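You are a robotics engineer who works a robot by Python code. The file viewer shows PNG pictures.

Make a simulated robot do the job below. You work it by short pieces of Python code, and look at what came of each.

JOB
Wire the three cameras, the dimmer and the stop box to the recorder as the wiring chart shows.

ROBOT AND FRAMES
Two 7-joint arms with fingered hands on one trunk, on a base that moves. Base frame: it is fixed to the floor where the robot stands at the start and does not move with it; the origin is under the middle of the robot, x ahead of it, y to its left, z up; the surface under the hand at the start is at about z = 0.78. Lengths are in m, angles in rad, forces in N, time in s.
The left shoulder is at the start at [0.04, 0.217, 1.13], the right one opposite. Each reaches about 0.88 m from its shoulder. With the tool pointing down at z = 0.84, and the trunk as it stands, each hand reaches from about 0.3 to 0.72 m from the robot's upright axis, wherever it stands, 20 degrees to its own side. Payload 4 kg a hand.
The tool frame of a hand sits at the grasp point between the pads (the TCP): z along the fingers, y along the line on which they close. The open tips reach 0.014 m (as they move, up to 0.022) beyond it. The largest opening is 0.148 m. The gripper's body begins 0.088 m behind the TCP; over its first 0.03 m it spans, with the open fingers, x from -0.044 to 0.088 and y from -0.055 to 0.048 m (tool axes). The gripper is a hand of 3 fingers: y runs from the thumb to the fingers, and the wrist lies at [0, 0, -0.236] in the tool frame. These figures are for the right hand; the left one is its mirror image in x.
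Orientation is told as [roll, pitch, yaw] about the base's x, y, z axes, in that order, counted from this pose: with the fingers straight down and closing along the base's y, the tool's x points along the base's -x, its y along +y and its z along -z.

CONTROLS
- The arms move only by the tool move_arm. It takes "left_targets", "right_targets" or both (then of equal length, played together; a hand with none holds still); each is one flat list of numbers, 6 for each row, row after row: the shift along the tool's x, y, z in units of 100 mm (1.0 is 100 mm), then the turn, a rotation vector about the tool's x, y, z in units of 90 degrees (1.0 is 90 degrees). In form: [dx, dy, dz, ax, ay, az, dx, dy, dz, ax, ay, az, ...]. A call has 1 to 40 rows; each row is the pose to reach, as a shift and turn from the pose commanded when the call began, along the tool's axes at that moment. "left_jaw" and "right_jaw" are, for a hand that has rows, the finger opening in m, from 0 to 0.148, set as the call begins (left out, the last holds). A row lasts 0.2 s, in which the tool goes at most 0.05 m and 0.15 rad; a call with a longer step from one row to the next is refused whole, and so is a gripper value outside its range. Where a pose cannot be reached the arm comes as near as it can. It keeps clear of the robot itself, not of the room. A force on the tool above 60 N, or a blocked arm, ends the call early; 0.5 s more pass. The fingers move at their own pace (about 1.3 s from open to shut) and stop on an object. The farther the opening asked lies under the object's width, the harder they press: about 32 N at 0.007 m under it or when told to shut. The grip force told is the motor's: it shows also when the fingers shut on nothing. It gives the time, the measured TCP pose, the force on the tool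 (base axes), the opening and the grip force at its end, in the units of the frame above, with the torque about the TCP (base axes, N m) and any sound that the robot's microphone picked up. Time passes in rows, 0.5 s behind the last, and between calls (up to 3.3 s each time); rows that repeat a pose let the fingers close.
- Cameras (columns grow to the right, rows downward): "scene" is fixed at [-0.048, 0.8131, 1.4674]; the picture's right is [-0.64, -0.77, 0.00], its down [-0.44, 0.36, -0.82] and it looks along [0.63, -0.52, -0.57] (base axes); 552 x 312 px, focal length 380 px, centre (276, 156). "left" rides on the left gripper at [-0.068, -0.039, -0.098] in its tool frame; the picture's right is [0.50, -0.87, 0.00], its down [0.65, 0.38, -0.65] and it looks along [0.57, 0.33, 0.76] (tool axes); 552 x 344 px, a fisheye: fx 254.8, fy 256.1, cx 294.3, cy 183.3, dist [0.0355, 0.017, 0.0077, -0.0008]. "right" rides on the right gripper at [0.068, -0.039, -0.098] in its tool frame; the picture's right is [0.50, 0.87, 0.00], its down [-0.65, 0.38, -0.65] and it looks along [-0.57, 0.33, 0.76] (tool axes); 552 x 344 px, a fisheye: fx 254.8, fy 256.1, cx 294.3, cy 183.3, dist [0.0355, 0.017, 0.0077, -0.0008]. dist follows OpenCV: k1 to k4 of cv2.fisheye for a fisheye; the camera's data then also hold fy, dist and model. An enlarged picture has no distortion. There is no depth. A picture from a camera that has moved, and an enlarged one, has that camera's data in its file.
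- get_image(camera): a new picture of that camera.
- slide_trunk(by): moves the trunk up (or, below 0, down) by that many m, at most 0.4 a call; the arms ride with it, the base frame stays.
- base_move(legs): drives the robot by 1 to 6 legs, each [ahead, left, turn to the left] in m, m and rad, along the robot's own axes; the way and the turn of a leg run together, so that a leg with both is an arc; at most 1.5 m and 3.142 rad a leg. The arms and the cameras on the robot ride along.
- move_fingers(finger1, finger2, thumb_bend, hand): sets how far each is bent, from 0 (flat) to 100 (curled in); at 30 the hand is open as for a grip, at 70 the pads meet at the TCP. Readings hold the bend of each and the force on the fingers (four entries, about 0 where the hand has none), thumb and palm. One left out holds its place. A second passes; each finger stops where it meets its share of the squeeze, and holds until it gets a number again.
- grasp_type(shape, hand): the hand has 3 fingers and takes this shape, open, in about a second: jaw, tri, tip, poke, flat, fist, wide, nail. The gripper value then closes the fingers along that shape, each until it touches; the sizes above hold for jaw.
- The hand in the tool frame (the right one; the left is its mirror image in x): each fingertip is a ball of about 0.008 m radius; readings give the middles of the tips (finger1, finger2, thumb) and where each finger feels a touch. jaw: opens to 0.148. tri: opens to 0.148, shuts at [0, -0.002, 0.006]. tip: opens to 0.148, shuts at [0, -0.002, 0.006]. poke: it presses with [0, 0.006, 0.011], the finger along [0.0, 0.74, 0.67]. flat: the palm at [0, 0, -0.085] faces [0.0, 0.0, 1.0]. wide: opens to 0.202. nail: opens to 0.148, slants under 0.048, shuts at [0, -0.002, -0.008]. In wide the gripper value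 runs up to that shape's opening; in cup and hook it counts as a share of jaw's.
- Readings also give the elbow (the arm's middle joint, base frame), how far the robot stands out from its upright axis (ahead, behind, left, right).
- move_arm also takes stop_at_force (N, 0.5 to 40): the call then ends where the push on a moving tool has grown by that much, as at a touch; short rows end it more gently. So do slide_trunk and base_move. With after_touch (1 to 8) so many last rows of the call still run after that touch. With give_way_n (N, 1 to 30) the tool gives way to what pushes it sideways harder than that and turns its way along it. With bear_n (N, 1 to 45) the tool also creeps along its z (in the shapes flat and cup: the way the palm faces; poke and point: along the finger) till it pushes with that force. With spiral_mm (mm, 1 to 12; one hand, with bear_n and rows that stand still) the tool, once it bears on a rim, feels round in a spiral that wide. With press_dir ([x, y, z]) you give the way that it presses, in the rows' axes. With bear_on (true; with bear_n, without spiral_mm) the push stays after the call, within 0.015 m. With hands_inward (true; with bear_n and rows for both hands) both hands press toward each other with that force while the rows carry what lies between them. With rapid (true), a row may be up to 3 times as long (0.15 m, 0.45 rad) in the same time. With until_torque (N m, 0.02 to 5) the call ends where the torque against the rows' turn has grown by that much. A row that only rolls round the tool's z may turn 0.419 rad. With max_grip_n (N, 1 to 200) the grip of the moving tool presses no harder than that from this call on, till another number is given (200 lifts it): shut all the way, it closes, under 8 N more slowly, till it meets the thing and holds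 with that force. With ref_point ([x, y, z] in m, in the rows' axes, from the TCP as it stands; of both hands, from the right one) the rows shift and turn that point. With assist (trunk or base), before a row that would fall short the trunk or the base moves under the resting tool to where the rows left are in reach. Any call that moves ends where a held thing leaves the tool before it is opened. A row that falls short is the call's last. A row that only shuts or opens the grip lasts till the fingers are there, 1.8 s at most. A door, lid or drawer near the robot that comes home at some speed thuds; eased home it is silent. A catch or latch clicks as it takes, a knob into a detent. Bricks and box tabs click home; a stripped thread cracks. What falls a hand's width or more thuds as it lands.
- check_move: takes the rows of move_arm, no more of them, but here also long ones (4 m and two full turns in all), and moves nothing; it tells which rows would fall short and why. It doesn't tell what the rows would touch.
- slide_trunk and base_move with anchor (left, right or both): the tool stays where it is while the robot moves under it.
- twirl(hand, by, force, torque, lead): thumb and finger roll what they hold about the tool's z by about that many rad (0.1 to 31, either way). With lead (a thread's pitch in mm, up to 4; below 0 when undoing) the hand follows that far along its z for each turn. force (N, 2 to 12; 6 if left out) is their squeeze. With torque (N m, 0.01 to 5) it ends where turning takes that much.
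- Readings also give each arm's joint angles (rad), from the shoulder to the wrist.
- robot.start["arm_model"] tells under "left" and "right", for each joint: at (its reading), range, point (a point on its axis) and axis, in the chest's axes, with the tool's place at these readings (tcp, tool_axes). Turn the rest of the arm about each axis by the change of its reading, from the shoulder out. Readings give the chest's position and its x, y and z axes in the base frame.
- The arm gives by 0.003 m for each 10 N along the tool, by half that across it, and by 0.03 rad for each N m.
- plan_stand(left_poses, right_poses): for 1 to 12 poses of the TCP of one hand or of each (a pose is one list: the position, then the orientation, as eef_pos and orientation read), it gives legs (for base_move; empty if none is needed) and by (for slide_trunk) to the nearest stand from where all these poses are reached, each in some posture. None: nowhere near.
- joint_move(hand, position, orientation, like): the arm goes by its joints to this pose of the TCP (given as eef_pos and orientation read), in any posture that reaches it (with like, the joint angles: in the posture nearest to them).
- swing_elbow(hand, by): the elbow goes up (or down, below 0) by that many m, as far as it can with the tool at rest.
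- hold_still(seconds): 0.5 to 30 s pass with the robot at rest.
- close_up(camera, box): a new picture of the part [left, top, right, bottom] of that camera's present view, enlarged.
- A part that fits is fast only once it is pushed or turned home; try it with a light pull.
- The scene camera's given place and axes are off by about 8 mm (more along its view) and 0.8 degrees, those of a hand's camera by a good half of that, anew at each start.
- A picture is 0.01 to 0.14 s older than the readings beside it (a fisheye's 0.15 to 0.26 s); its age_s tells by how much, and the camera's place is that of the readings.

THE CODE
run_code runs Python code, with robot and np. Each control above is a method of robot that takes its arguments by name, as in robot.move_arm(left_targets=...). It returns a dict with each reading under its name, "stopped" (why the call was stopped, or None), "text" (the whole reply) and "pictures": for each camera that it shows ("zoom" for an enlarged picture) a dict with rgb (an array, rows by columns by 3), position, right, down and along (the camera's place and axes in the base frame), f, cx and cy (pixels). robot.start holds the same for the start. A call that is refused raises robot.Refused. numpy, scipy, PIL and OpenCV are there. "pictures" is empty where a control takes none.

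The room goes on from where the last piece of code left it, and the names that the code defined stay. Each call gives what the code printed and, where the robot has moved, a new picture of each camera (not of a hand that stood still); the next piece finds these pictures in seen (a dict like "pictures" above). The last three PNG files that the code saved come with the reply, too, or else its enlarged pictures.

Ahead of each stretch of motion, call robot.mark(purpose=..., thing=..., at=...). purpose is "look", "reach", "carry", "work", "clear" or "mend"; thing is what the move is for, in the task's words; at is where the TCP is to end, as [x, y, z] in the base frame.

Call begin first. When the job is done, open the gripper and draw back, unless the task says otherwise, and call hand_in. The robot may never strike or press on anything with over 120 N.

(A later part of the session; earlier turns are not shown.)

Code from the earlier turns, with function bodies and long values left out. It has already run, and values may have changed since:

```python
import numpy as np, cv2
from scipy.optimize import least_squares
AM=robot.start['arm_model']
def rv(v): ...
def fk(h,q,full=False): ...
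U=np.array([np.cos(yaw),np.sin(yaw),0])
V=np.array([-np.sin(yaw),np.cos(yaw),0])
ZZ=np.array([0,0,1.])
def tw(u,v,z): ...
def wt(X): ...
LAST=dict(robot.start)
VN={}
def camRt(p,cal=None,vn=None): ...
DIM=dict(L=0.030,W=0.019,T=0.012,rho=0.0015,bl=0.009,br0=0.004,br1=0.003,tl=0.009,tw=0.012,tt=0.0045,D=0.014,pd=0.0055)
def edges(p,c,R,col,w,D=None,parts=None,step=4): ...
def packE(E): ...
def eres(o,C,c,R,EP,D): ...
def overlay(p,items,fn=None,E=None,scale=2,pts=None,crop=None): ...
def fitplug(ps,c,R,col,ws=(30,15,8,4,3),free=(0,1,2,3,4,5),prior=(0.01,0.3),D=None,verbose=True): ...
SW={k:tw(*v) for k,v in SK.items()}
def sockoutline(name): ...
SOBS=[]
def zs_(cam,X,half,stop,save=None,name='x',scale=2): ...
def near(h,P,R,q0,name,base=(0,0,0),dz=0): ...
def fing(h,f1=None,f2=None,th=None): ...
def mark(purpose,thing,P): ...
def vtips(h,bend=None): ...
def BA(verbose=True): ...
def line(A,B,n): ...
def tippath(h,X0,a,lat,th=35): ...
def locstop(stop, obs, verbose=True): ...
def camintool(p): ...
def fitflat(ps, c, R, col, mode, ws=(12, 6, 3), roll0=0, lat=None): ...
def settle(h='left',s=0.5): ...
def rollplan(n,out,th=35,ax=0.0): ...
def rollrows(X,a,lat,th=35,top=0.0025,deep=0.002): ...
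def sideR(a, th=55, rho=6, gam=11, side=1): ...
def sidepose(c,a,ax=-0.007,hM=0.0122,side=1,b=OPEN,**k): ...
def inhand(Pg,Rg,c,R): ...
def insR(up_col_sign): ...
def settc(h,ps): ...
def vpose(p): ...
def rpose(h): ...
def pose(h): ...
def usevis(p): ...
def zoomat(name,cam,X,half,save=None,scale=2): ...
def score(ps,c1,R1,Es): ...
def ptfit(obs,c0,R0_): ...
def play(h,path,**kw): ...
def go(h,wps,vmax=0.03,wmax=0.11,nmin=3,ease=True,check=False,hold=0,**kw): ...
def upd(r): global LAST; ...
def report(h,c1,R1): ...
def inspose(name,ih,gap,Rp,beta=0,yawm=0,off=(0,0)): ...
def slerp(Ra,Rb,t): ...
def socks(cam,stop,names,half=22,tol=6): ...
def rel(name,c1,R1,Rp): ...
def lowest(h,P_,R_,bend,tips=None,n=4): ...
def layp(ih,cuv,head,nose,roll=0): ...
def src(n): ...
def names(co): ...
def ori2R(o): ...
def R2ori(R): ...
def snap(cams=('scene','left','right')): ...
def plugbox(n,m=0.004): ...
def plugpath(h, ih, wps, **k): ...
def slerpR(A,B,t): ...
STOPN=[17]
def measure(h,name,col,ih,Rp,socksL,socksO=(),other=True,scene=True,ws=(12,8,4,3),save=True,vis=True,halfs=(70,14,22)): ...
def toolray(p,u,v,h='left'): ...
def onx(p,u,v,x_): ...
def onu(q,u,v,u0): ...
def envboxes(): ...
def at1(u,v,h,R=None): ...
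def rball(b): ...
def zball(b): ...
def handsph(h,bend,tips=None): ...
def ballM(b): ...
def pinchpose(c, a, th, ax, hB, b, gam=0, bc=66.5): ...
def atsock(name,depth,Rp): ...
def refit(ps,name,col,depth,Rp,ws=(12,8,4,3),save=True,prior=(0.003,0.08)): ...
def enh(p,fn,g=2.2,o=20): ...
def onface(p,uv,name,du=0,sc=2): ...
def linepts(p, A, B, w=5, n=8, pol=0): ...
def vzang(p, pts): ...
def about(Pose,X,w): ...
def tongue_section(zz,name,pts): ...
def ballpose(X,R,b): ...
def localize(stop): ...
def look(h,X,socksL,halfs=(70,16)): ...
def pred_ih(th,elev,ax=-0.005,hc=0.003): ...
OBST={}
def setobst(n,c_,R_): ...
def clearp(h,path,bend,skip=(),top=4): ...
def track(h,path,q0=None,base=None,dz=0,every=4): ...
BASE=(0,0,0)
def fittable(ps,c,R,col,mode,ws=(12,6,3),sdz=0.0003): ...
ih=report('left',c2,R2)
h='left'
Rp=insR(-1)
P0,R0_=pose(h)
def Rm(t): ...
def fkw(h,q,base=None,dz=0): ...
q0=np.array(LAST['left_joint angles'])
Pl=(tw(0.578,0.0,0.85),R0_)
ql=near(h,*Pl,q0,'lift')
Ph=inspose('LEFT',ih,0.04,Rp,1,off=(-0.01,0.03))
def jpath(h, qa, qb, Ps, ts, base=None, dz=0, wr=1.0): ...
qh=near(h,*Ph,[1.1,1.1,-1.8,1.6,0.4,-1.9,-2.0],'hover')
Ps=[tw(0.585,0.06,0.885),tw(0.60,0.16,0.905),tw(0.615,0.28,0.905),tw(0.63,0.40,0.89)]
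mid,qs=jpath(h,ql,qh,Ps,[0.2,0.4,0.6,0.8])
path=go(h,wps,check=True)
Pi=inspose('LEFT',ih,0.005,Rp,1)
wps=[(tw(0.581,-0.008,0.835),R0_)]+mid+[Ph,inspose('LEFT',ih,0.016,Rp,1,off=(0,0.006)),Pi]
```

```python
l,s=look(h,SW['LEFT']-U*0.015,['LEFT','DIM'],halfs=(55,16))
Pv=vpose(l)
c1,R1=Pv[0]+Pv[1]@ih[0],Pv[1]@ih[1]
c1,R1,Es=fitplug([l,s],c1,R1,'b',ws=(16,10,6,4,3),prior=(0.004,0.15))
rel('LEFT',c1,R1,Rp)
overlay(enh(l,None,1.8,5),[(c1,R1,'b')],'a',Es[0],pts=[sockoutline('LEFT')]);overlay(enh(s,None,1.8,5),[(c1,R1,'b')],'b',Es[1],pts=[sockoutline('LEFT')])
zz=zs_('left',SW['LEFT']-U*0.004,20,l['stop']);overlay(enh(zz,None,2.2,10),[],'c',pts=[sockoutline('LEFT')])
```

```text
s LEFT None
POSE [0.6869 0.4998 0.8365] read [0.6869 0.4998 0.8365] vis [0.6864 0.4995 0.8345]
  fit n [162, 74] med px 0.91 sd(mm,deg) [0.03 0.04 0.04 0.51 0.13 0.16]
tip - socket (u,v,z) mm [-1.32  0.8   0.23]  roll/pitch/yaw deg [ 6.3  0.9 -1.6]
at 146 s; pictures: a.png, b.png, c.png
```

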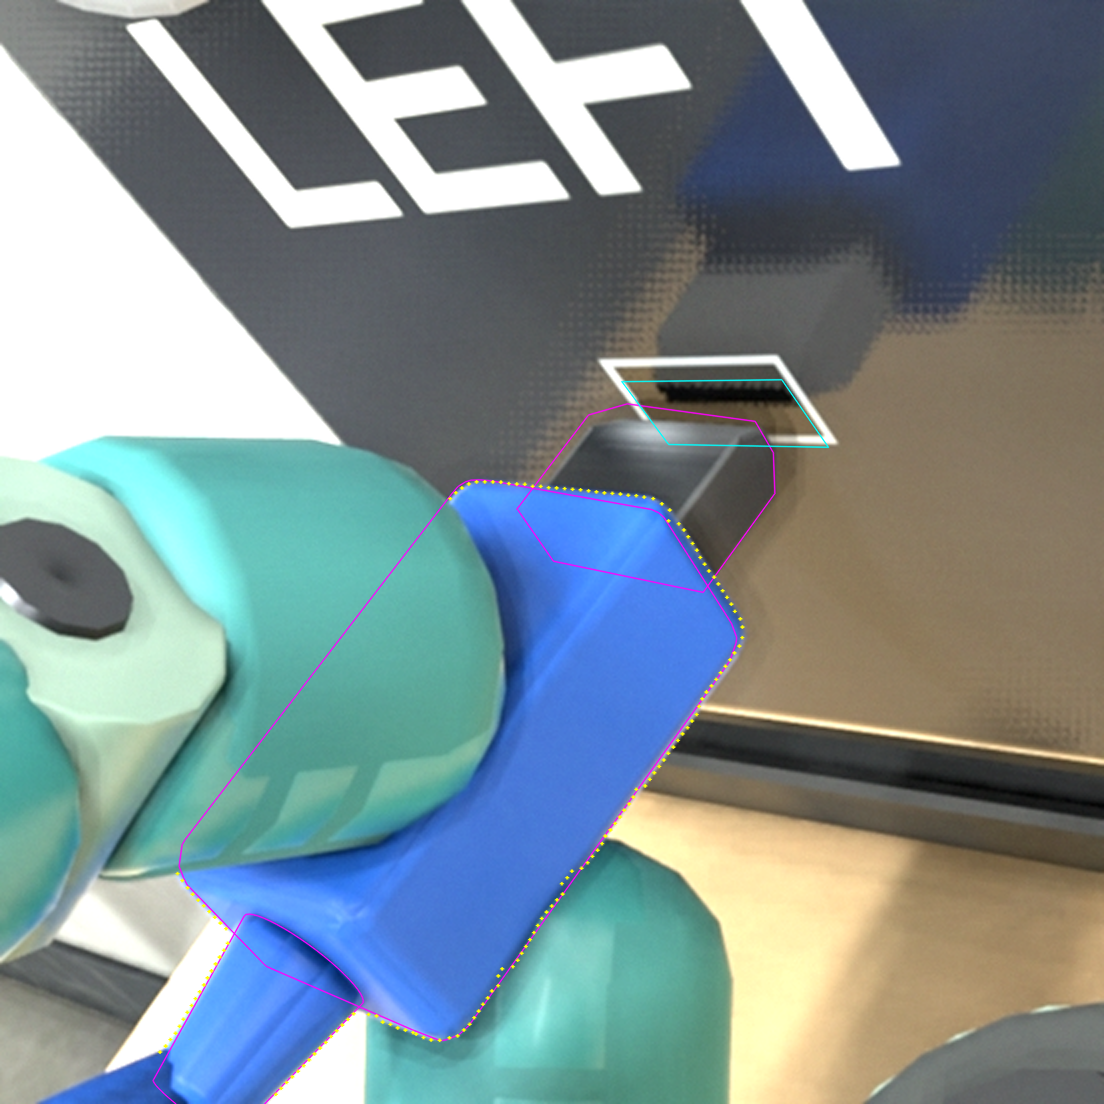

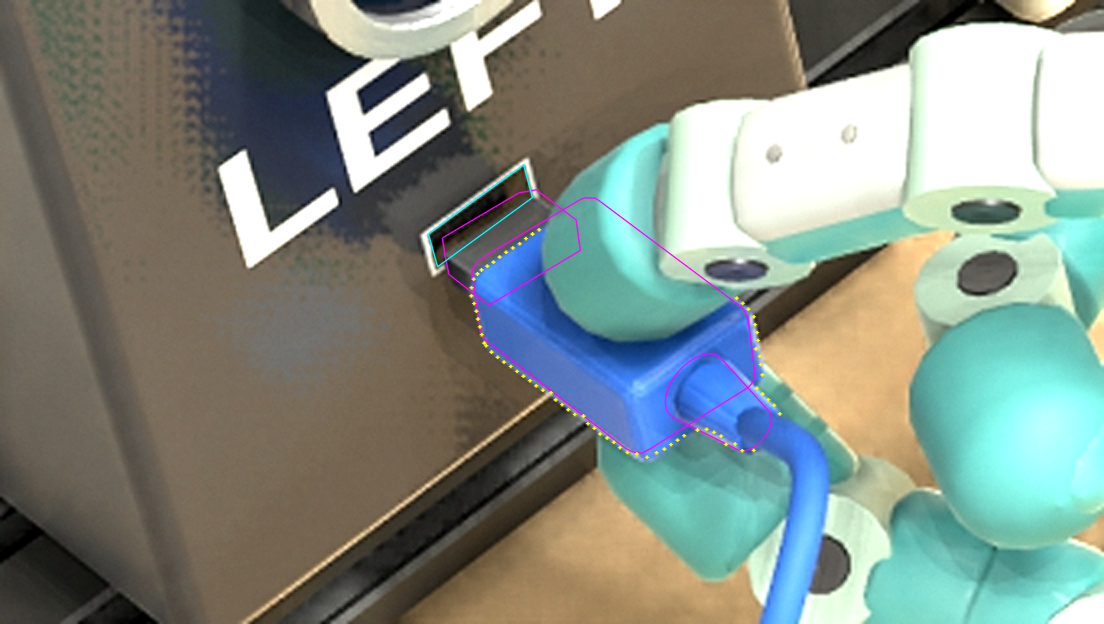

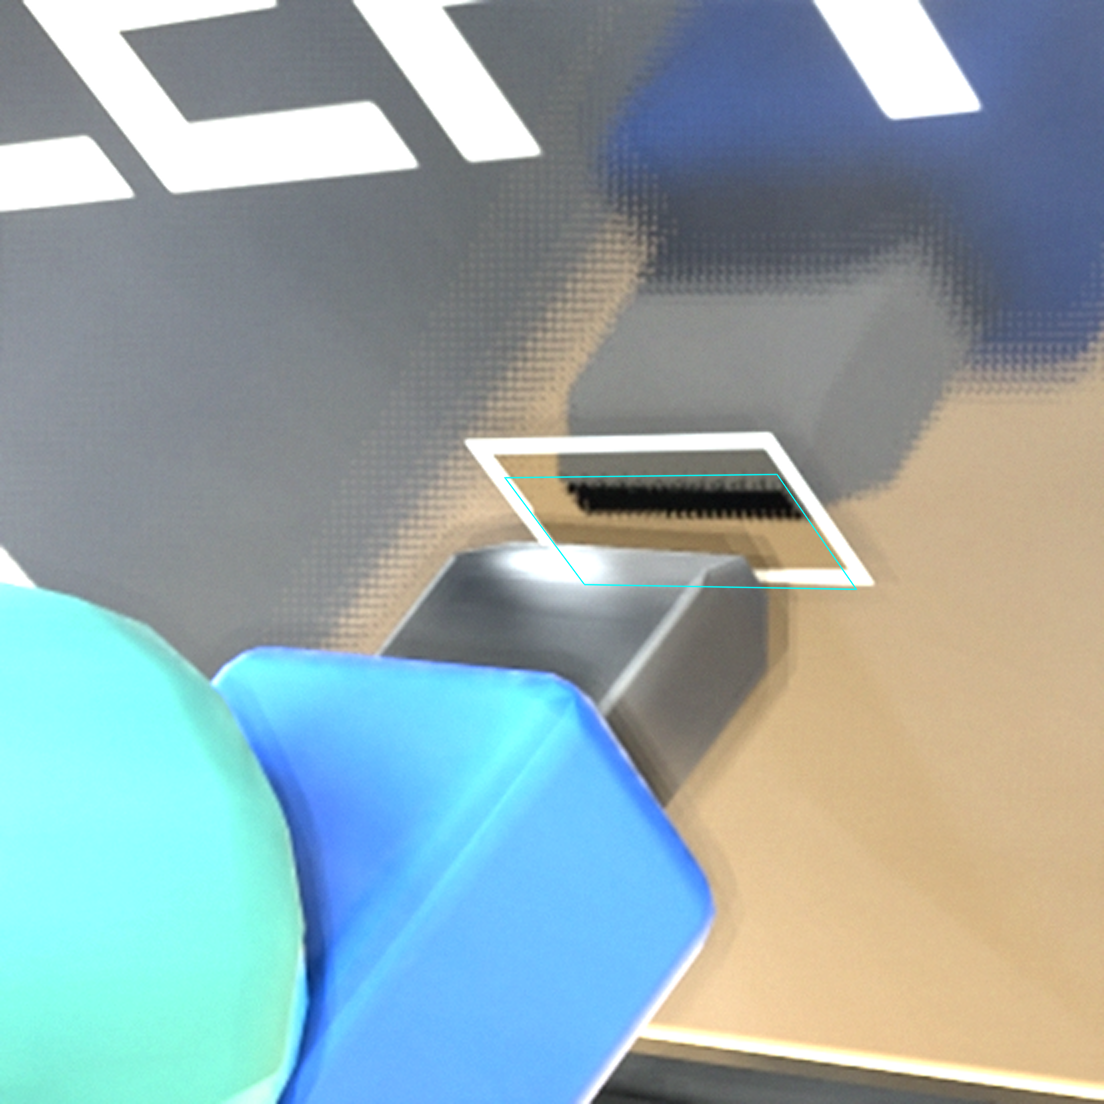

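```python
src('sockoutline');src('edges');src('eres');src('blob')
def addsock(p,name,uv2,sc=2):
    b=(np.array(uv2,float)+0.5)/sc-0.5;SOBS.append((p,name,b));localize(p['stop'])
for nm,uv in dict(TL=(465,438),TR=(770,433),BR=(875,586)).items(): print(nm,onface(zz,uv,'LEFT'))
for nm,uv in dict(TL=(421,236),TR=(528,158),BL=(435,276)).items(): print(nm,onface(s,uv,'LEFT'))
```

```text
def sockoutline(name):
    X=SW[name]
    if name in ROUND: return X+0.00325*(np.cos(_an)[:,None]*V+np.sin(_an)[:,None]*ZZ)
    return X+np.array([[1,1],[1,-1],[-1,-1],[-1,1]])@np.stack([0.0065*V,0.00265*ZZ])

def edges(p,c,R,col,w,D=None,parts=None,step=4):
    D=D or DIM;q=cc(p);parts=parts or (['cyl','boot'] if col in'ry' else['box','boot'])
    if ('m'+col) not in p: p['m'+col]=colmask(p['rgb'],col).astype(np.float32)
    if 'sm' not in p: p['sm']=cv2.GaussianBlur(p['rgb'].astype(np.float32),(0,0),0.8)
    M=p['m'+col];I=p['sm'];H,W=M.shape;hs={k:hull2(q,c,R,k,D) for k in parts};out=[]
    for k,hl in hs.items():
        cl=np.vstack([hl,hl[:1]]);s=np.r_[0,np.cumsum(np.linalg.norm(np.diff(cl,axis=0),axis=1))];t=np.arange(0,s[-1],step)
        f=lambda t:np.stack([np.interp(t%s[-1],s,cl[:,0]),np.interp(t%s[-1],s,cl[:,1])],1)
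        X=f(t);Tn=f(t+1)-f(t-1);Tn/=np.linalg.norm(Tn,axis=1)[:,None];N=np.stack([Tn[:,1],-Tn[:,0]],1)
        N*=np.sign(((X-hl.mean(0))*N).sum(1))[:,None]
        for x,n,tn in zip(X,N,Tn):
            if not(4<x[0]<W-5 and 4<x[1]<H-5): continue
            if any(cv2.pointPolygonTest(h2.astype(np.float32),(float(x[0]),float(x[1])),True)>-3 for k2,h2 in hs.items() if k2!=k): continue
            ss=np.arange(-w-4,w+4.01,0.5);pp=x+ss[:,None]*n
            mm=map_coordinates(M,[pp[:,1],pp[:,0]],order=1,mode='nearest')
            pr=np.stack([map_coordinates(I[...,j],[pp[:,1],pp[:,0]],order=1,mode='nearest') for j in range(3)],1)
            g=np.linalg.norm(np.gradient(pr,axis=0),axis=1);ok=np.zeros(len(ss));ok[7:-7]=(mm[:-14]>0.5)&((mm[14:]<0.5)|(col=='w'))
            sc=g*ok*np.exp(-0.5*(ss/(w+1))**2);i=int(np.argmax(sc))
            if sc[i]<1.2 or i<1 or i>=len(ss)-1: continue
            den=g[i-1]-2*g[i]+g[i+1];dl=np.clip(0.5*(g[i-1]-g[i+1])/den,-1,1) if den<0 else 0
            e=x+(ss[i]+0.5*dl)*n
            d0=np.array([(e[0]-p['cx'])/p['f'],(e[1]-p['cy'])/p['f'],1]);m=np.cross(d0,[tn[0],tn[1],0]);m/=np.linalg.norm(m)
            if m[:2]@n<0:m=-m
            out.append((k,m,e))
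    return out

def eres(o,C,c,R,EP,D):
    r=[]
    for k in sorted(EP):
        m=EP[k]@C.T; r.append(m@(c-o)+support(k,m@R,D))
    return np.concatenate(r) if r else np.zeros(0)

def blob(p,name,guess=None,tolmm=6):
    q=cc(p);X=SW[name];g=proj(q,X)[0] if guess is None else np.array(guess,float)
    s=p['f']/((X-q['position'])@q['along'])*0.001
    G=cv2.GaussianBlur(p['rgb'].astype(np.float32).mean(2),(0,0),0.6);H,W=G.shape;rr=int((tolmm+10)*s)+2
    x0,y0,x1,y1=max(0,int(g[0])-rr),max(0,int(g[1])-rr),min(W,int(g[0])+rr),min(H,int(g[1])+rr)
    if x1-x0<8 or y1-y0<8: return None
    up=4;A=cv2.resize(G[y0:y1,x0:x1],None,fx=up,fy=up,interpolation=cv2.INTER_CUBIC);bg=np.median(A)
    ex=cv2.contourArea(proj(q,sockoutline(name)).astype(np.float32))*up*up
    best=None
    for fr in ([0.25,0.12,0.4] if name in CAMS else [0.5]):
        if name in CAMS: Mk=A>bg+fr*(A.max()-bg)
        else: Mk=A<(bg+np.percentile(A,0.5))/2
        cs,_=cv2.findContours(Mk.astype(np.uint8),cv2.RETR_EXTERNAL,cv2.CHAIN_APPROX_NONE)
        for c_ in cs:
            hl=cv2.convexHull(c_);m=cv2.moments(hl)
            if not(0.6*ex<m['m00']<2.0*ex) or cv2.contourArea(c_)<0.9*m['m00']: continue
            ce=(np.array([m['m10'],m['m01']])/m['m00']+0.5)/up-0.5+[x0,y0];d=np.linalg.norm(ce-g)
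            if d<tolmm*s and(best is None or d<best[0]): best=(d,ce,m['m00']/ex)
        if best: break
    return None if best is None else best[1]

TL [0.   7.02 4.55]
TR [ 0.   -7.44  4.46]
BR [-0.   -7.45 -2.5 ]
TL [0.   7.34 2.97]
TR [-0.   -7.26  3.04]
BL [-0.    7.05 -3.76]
at 146 s; pictures: none, as the robot has not moved
```

```python
SW['LEFT']=SW['LEFT']+V*(-0.0001)+ZZ*(-0.0004)
def pin(p,name,dvz):
    # shift this stop's camera so that the socket (seen at face offset dvz mm) projects right
    o,C=camRt(p);d=SW[name]-o;d/=np.linalg.norm(d);e=-(V*dvz[0]+ZZ*dvz[1])*0.001;e=e-d*(e@d)
    VN[p['stop']]=VN.get(p['stop'],np.zeros(6))+np.r_[C.T@e,0,0,0]
cs=np.array([onface(zz,uv,'LEFT') for uv in[(465,438),(875,586)]]).mean(0);print(cs)
pin(zz,'LEFT',cs[1:]);print([onface(zz,uv,'LEFT') for uv in[(465,438),(875,586)]])
Pv=vpose(l);print('vis',wt(Pv[0]))
c0,R0p=Pv[0]+Pv[1]@ih[0],Pv[1]@ih[1];rel('LEFT',c0,R0p,Rp)
for ps in([l],[s],[l,s]):
    c1,R1,Es=fitplug(ps,c0,R0p,'b',ws=(16,10,6,4,3),prior=(0.004,0.15));rel('LEFT',c1,R1,Rp)
overlay(enh(l,None,1.8,5),[(c1,R1,'b')],'a',Es[0],pts=[sockoutline('LEFT')]);overlay(enh(s,None,1.8,5),[(c1,R1,'b')],'b',Es[1],pts=[sockoutline('LEFT')])
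T_=np.array(LAST['left_fingertips'])@Pv[1].T;d=wt(T_[0]-T_[1]);print('tip line',d/np.linalg.norm(d),LAST['left_touch'])
T_=np.array(LAST['left_touch'][:2])@Pv[1].T;d=wt(T_[0]-T_[1]);print('touch line',d/np.linalg.norm(d))
```

```text
[ 0.    -0.115  1.425]
[array([-0.  ,  7.27,  3.56]), array([-0.  , -7.28, -3.54])]
vis [0.686  0.499  0.8335]
tip - socket (u,v,z) mm [-2.53 -0.76  1.  ]  roll/pitch/yaw deg [-0.2  0.9  0.1]
  fit n [165] med px 0.34 sd(mm,deg) [0.05 0.1  0.07 0.32 0.13 0.2 ]
tip - socket (u,v,z) mm [-2.29 -0.96  0.34]  roll/pitch/yaw deg [ 2.5  2.1 -0.6]
  fit n [79] med px 0.42 sd(mm,deg) [2.68 1.65 2.85 1.47 0.74 0.42]
tip - socket (u,v,z) mm [-4.37  3.02  3.24]  roll/pitch/yaw deg [5.  0.1 0.3]
  fit n [164, 75] med px 0.70 sd(mm,deg) [0.03 0.03 0.03 0.29 0.1  0.12]
tip - socket (u,v,z) mm [-1.48  0.57 -0.49]  roll/pitch/yaw deg [ 2.7  1.3 -1.1]
tip line [ 0.0591 -0.0453  0.9972] [[-0.0059, 0.0009, 0.0043], [0.0054, 0.0021, 0.0051], None]
touch line [ 0.1204 -0.1442  0.9822]
at 146 s; pictures: a.png, b.png
```

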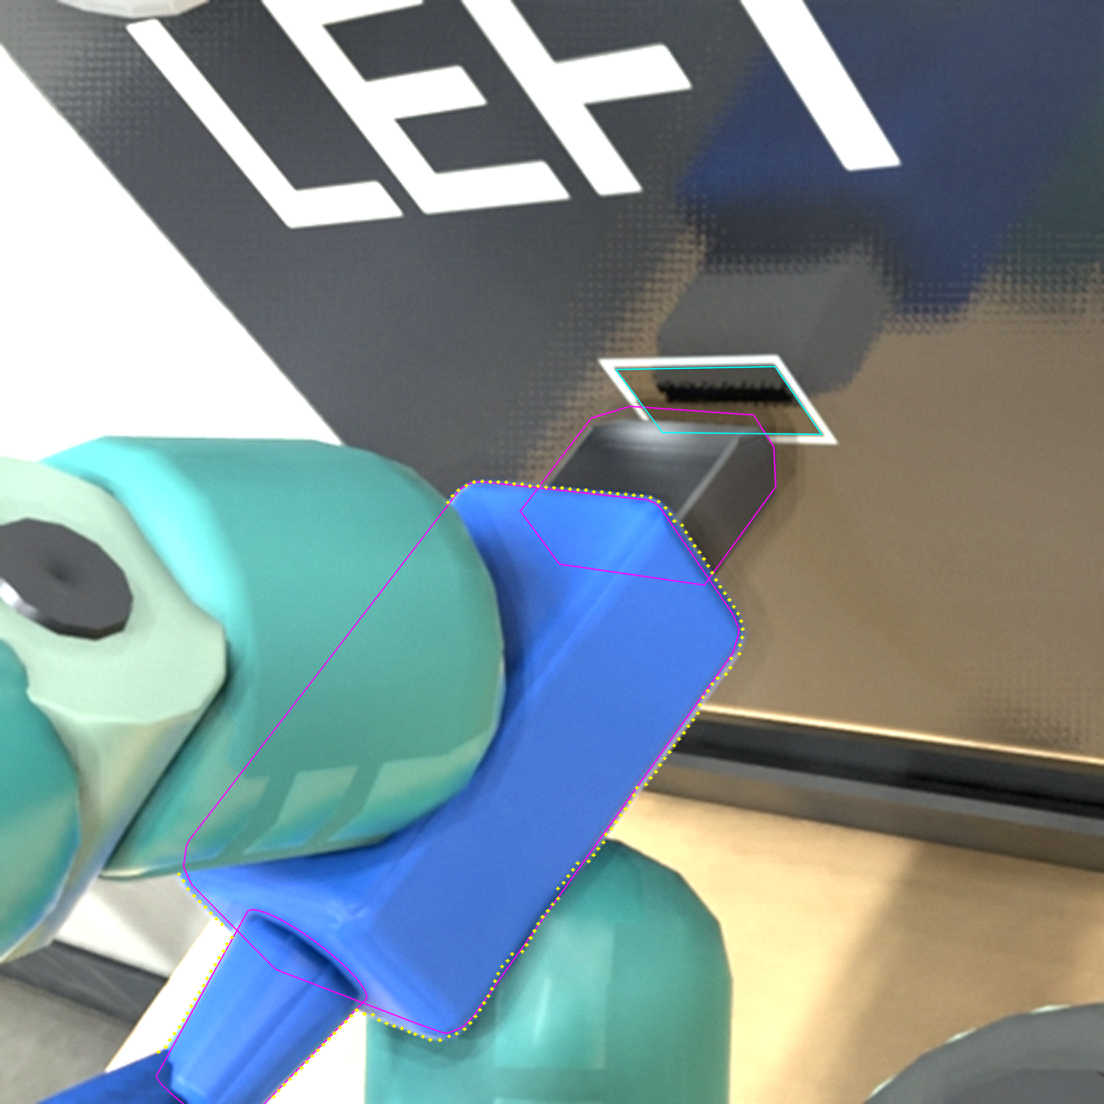

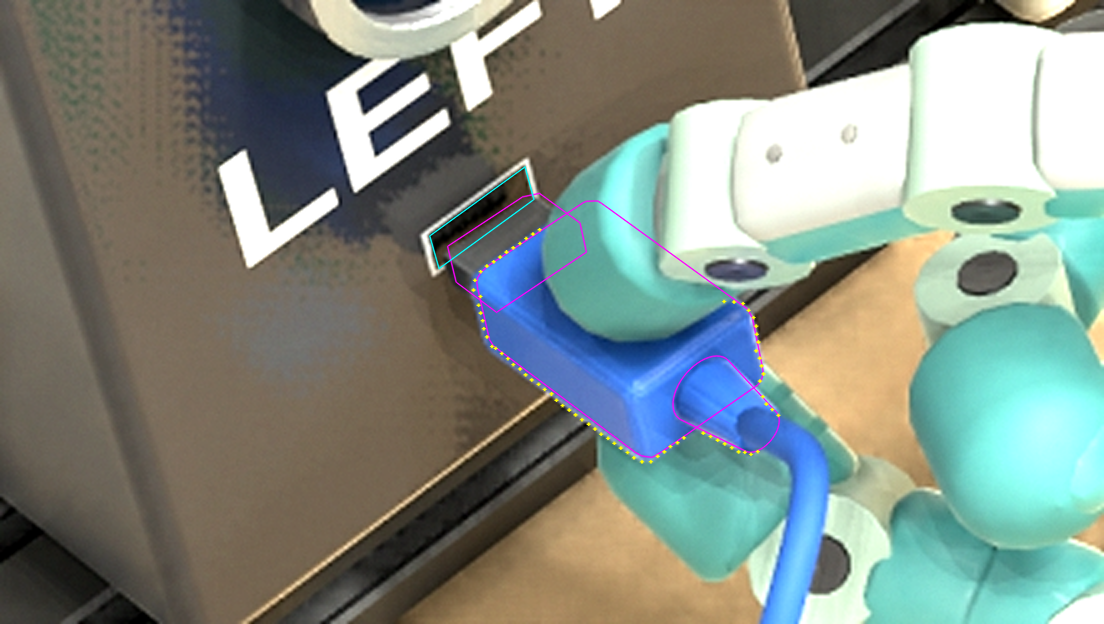

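```python
def fit2(l,s,c,R,col,name,it=3,ws=(10,6,4,3)):
    # the hand camera may slide along its line of sight to the socket; the scene view fixes that
    for i in range(it):
        ch,Rh,_=fitplug([l],c,R,col,ws=ws if i==0 else(4,3),prior=(0.004,0.15),verbose=False)
        o,C=camRt(l);d=SW[name]-o;d/=np.linalg.norm(d)
        lam=0
        for w in((8,5,3) if i==0 else(3,)):
            E=edges(s,ch+d*lam,Rh,col,w);EP=packE(E);os_,Cs=camRt(s);px=np.linalg.norm(ch-os_)/s['f']
            lam=least_squares(lambda x_:eres(os_,Cs,ch+d*x_[0]*0.001,Rh,EP,DIM)/px,[lam*1000],loss='soft_l1').x[0]*0.001
        VN[l['stop']]=VN.get(l['stop'],np.zeros(6))+np.r_[C.T@d*lam,0,0,0];c,R=ch+d*lam,Rh
        print('   slide %.2f mm, scene med %.2f px'%(lam*1000,np.median(np.abs(eres(os_,Cs,c,R,EP,DIM)/px))))
        if abs(lam)<0.0002: break
    return fitplug([l,s],c,R,col,ws=(4,3),prior=(0.004,0.15))
c1,R1,Es=fit2(l,s,c0,R0p,'b','LEFT');rel('LEFT',c1,R1,Rp)
overlay(enh(l,None,1.8,5),[(c1,R1,'b')],'a',Es[0],pts=[sockoutline('LEFT')]);overlay(enh(s,None,1.8,5),[(c1,R1,'b')],'b',Es[1],pts=[sockoutline('LEFT')])
print(wt(vpose(l)[0]),wt(rpose(h)[0]))
```

```text
slide 2.91 mm, scene med 0.55 px
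   slide 0.01 mm, scene med 0.62 px
  fit n [165, 75] med px 0.32 sd(mm,deg) [0.02 0.03 0.03 0.24 0.1  0.12]
tip - socket (u,v,z) mm [-0.88  1.1  -1.15]  roll/pitch/yaw deg [ 2.5  2.  -0.7]
[0.6874 0.5011 0.8321] [0.6869 0.4998 0.8365]
at 146 s; pictures: a.png, b.png
```

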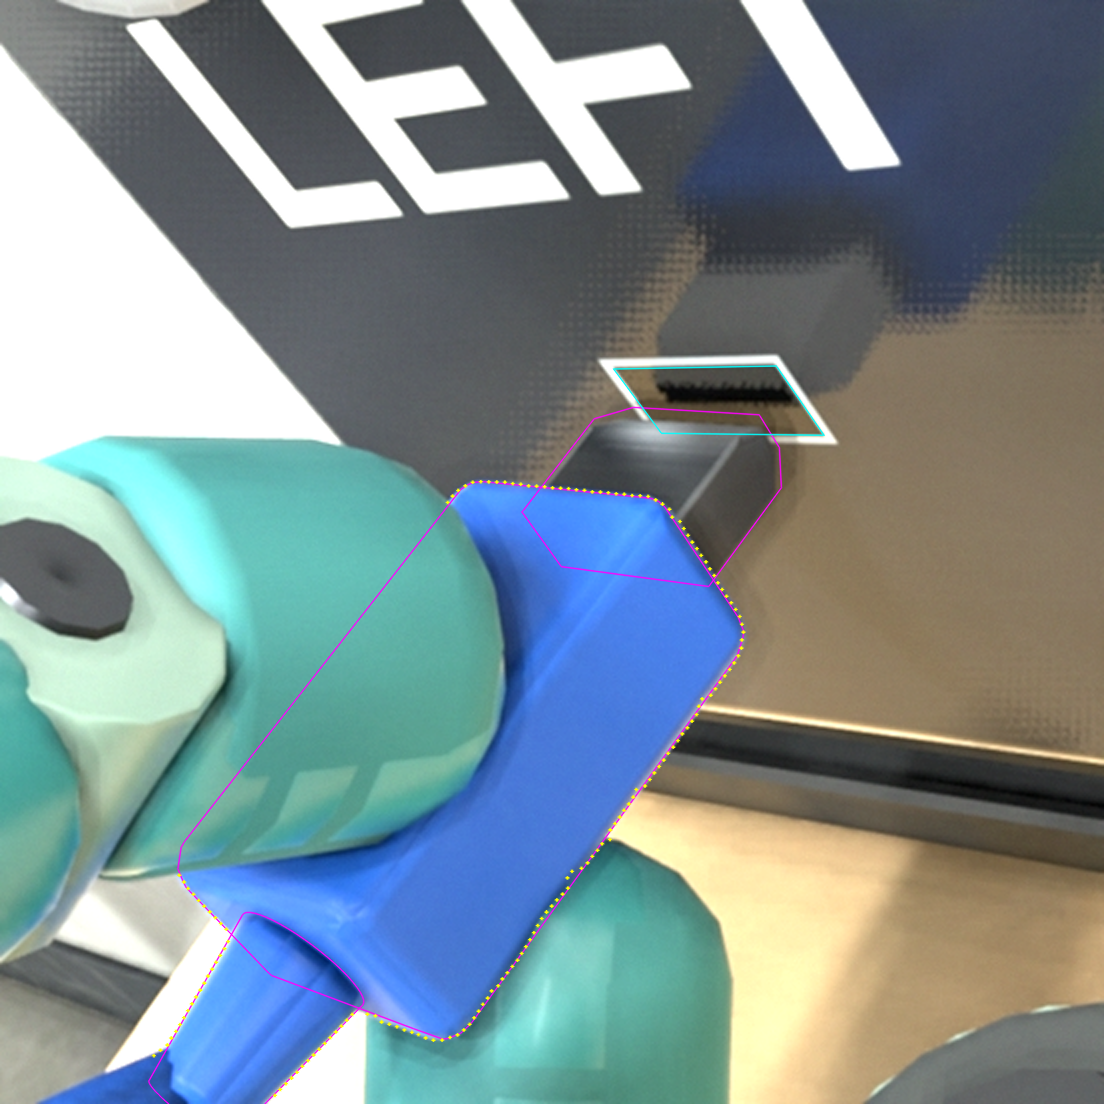

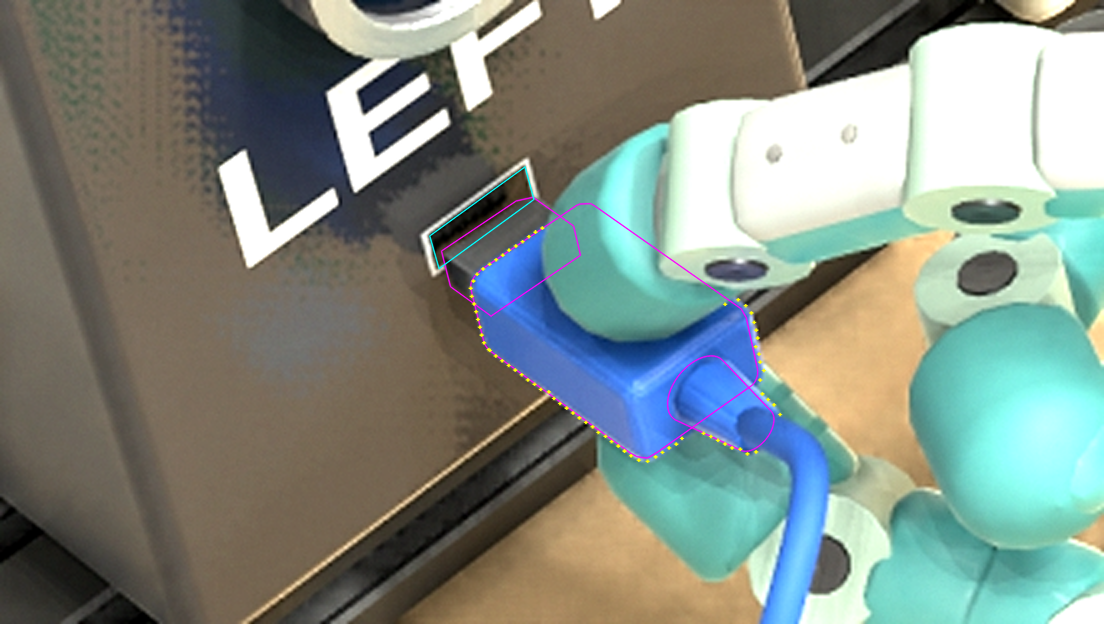

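```python
usevis(l);ih=report(h,c1,R1)
def pushpath(name,ih,Rp,g0,d1,beta=0.5,step=0.0016,off=(0,0)):
    A=inspose(name,ih,g0,Rp,beta,off=off);B=inspose(name,ih,-d1,Rp,beta,off=off)
    return [A,A]+line(A,B,int(np.ceil((g0+d1)/step)))
path=pushpath('LEFT',ih,Rp,0.001,0.008)
mark('work','push the blue plug into the LEFT camera socket',path[-1][0])
r=play(h,path)
```

```text
visual-read tcp mm [ 0.5  1.3 -4.4] [-0.02 -0.07 -0.12]
in hand mm [-2.   0.  10.8] axis [-0.064 -0.699  0.712] thick [ 0.998 -0.027  0.063]
touch in plug [array([-5. ,  3.8, -4.3]), array([-6. ,  2.7,  7. ]), None]
t 148.3 stopped None | uvz [0.6934 0.4955 0.8355] F(uvz) [-8.5 -0.5  0.8] T [-0.01 -0.03  0.07] w 0.0377 gf 11.6
   q [1.297, 0.995, -2.129, 1.424, 0.496, -1.791, -1.824] elb [0.361 0.438 1.054] bend [69.0, 69.0, 100.0] ff [11.8, 11.5, 0.0, 0.0, 0.1, 0.0] tips [[-0.0113, 0.0032, 0.0054], [0.0113, 0.0035, 0.005], [-0.0003, 0.0272, -0.0399]]
   > left joints allow a turn about the tool's z of: [1.396, -6.283]
   err mm(uvz) [-2.5 -2.8 -1.6] deg [ 0.06 -0.19  0.24] rows 8
at 148 s; pictures: scene, left
```

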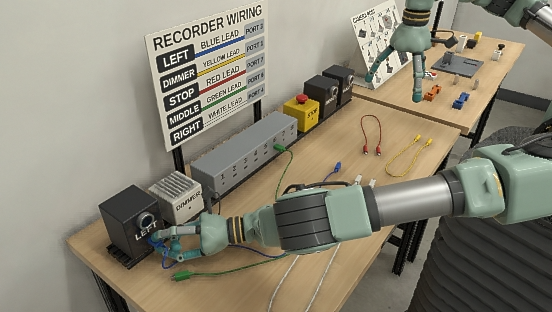

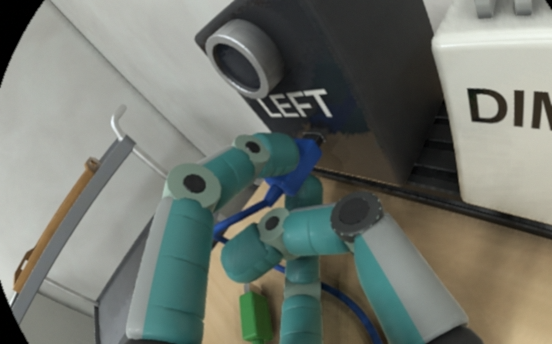

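```python
CMD=path[-1]
def look2(h,name,halfs=(55,16),zh=20,back=0.015,g=2.2):
    global l,s,zz
    STOPN[0]+=1;st=h[0].upper()+str(STOPN[0]);snap(('scene',h))
    l=zs_(h,SW[name]-U*back,halfs[0],st,name='l');s=zs_('scene',SW[name]-U*back,halfs[1],'S',name='s');zz=zs_(h,SW[name]-U*0.004,zh,st)
    return st
prev=l['stop'];st=look2(h,'LEFT');VN[st]=VN[prev].copy()
overlay(enh(zz,None,2.2,10),[],'c',pts=[sockoutline('LEFT')]);overlay(enh(s,None,1.8,5),[],'b',pts=[sockoutline('LEFT')])
```

```text
at 148 s; pictures: c.png, b.png
```

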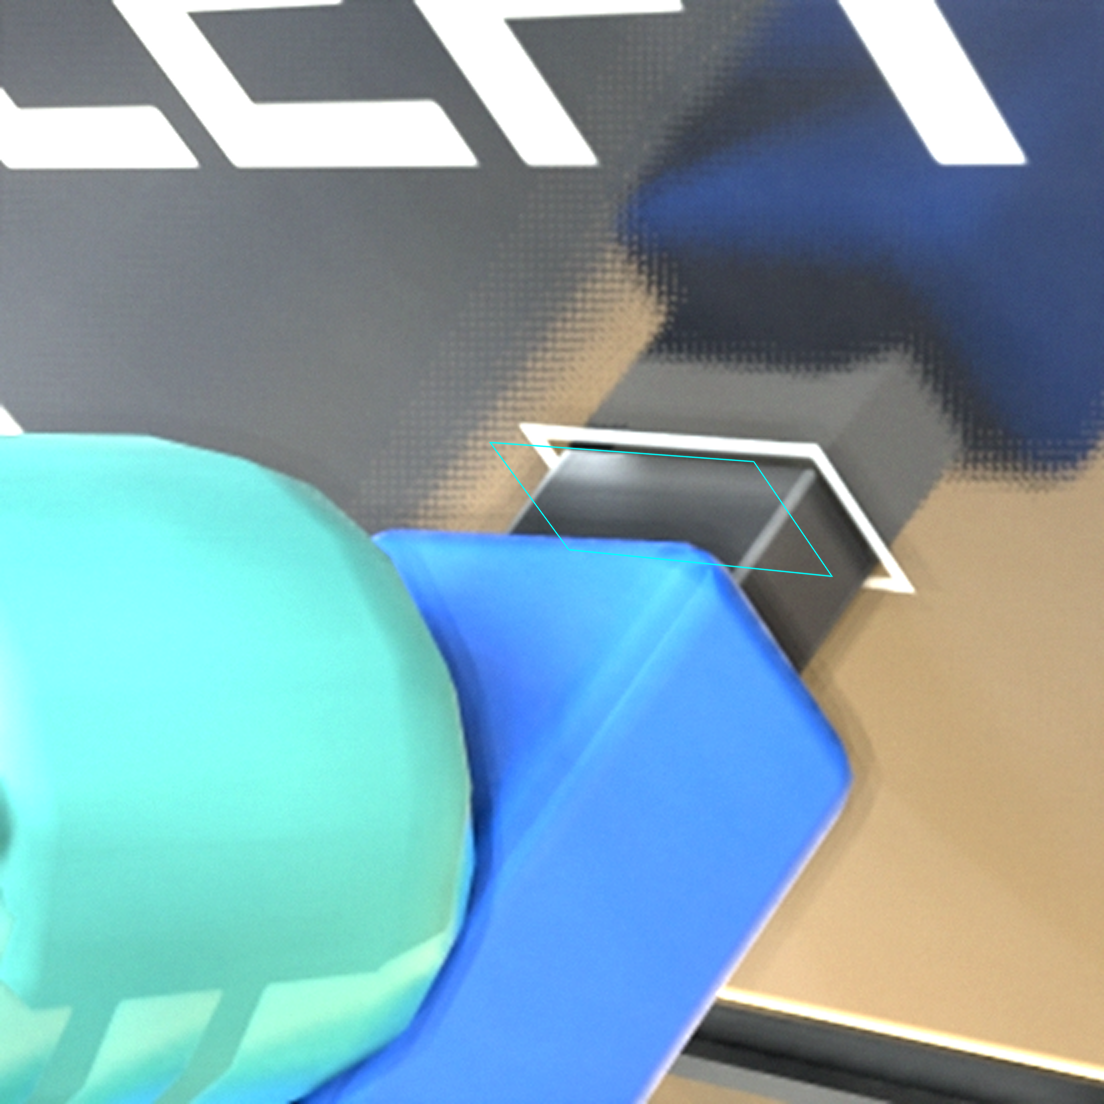

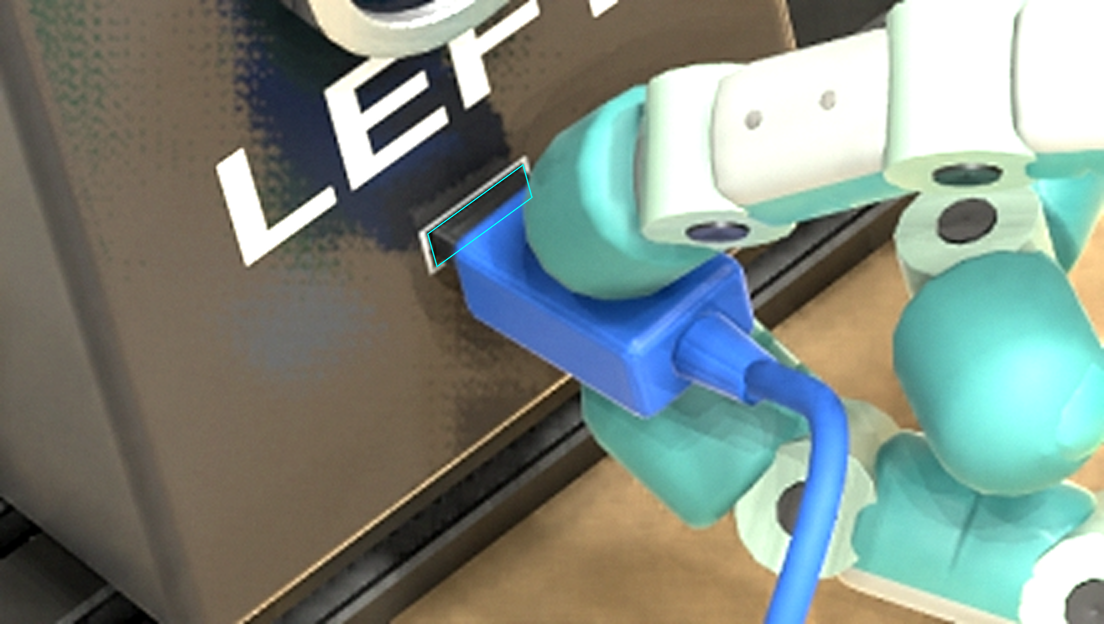

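```python
def reg(name,A,B):
    cs=np.array([onface(zz,uv,name) for uv in(A,B)]).mean(0);pin(zz,name,cs[1:]);print('  reg',cs,[onface(zz,uv,name) for uv in(A,B)])
def meas(h,name,col,Rp,c0=None,R0p=None,ws=(14,9,6,4,3)):
    Pv=vpose(l)
    if c0 is None: c0,R0p=Pv[0]+Pv[1]@ih[0],Pv[1]@ih[1]
    c1,R1,Es=fit2(l,s,c0,R0p,col,name,ws=ws);rel(name,c1,R1,Rp)
    overlay(enh(l,None,1.8,5),[(c1,R1,col)],'a',Es[0],pts=[sockoutline(name)]);overlay(enh(s,None,1.8,5),[(c1,R1,col)],'b',Es[1],pts=[sockoutline(name)])
    Pv=vpose(l);print('  vis',wt(Pv[0]),'read',wt(rpose(h)[0]));ih_=inhand(*Pv,c1,R1);print('  in hand mm',(ih_[0]*1000).round(1),'axis',ih_[1][:,0].round(3),'thick',ih_[1][:,2].round(3))
    print('  touch in plug',[None if t is None else (ih_[1].T@(np.array(t)-ih_[0])*1000).round(1) for t in LAST.get(h+'_touch',[])])
    return c1,R1
reg('LEFT',(519,423),(915,592))
c1,R1=meas(h,'LEFT','b',Rp,ws=(20,14,9,6,4,3))
print('cmd',wt(CMD[0]))
```

```text
reg [ 0.   -2.95  0.33] [array([-0.  ,  7.15,  3.43]), array([-0.  , -7.23, -3.43])]
   slide 0.46 mm, scene med 1.05 px
   slide 0.09 mm, scene med 0.75 px
  fit n [179, 78] med px 0.43 sd(mm,deg) [0.02 0.04 0.03 0.33 0.09 0.14]
tip - socket (u,v,z) mm [ 3.45  0.3  -0.18]  roll/pitch/yaw deg [1.4 1.2 3.6]
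  vis [0.6933 0.4975 0.8327] read [0.6934 0.4955 0.8355]
  in hand mm [-2.   1.6 10.4] axis [-0.057 -0.65   0.758] thick [ 0.998 -0.007  0.068]
  touch in plug [array([-4.3,  2.9, -3.7]), array([-5.3,  2.9,  8. ]), None]
cmd [0.6964 0.4995 0.8327]
at 148 s; pictures: a.png, b.png
```

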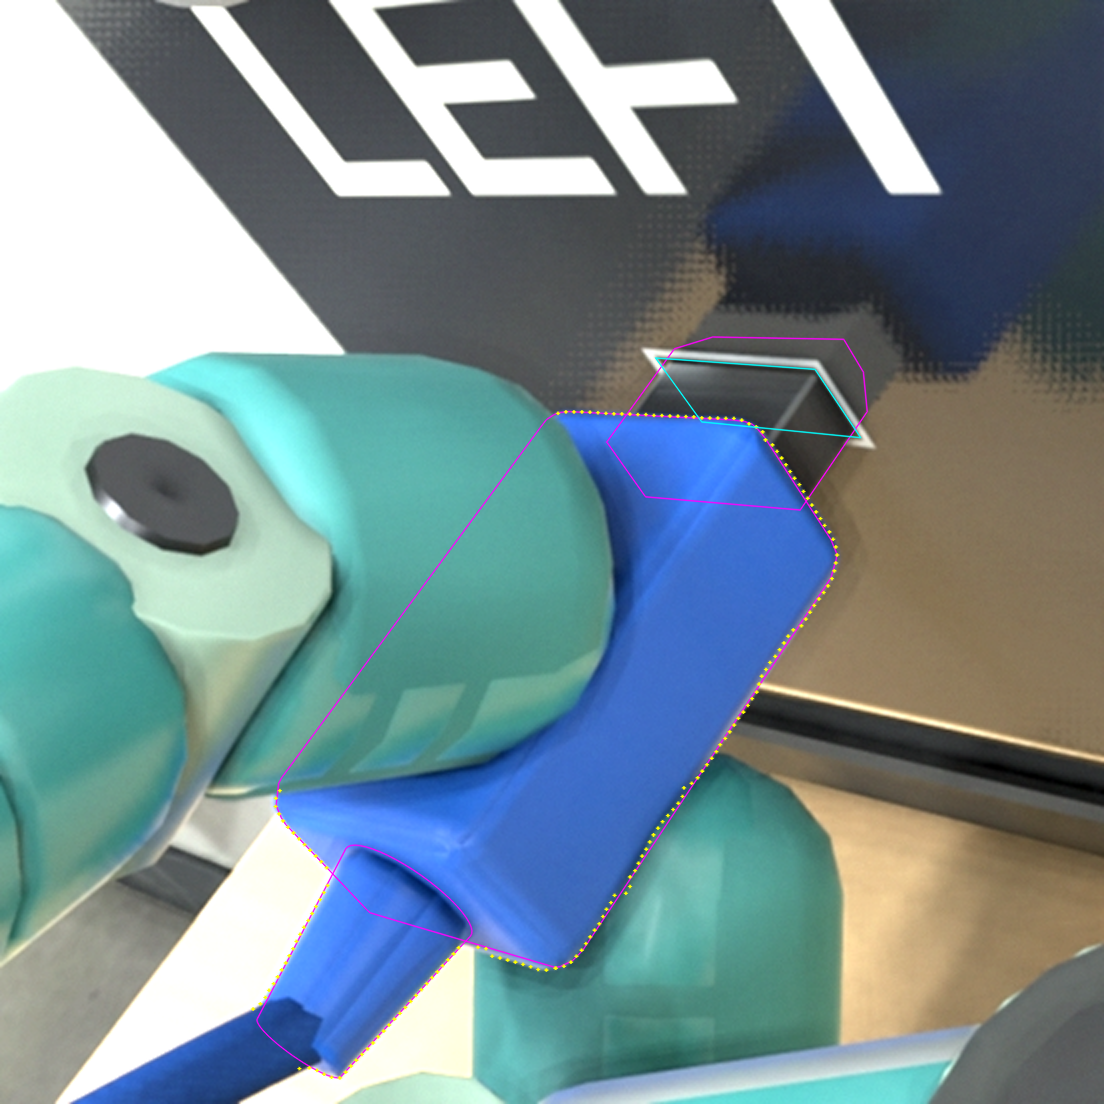

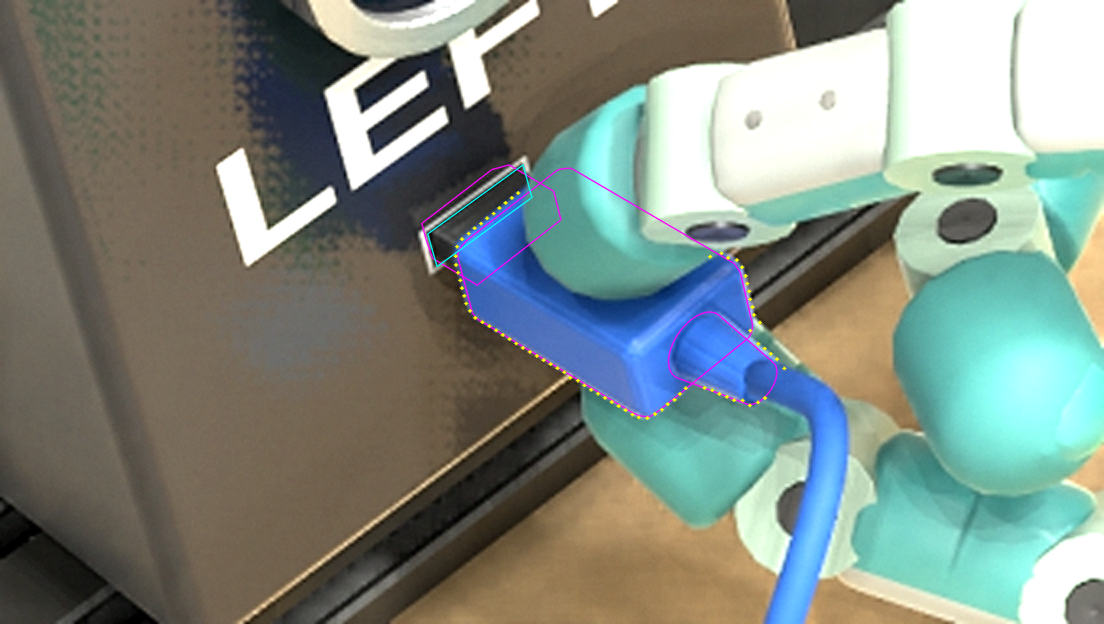

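```python
A=pose(h);print(wt(A[0]))
B=(A[0]+V*0.002+U*0.0005,A[1]);C_=(A[0]+V*0.003+U*0.0075,A[1])
path=[B]+line(B,C_,5)
mark('work','push the blue plug into the LEFT camera socket',path[-1][0])
r=play(h,path)
```

```text
[0.6964 0.4995 0.8327]
t 150.0 stopped None | uvz [0.7038 0.4976 0.8352] F(uvz) [-2.9 -0.9  1.5] T [ 0.04 -0.02  0.01] w 0.037 gf 9.3
   q [1.299, 0.983, -2.133, 1.384, 0.482, -1.747, -1.838] elb [0.363 0.437 1.053] bend [69.0, 70.0, 100.0] ff [9.6, 8.9, 0.1, 0.1, 0.0, 0.0] tips [[-0.0099, 0.003, 0.0041], [0.0109, 0.0023, 0.0044], [-0.0003, 0.0272, -0.0399]]
   > left joints allow a turn about the tool's z of: [1.396, -6.283]
   err mm(uvz) [ 2.9 -0.9 -0.3] deg [ 0.23 -0.07 -0.11] rows 6
at 150 s; pictures: scene, left
```

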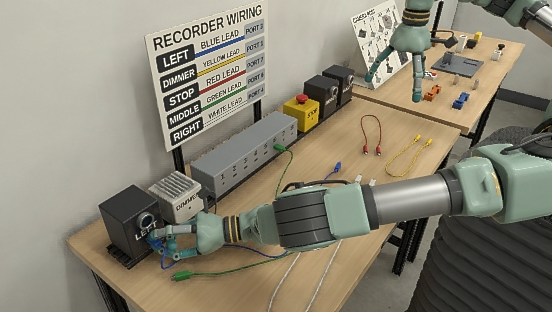

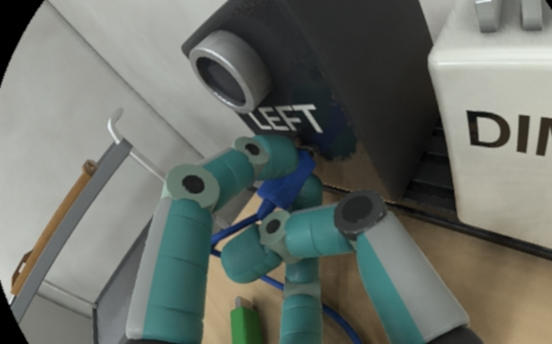

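```python
CMD=path[-1]
prev=l['stop'];st=look2(h,'LEFT');VN[st]=VN[prev].copy()
overlay(enh(zz,None,2.2,10),[],'c',pts=[sockoutline('LEFT')]);overlay(enh(s,None,1.8,5),[],'b',pts=[sockoutline('LEFT')]);overlay(enh(l,None,1.8,5),[],'a',pts=[sockoutline('LEFT')])
```

```text
at 150 s; pictures: c.png, b.png, a.png
```

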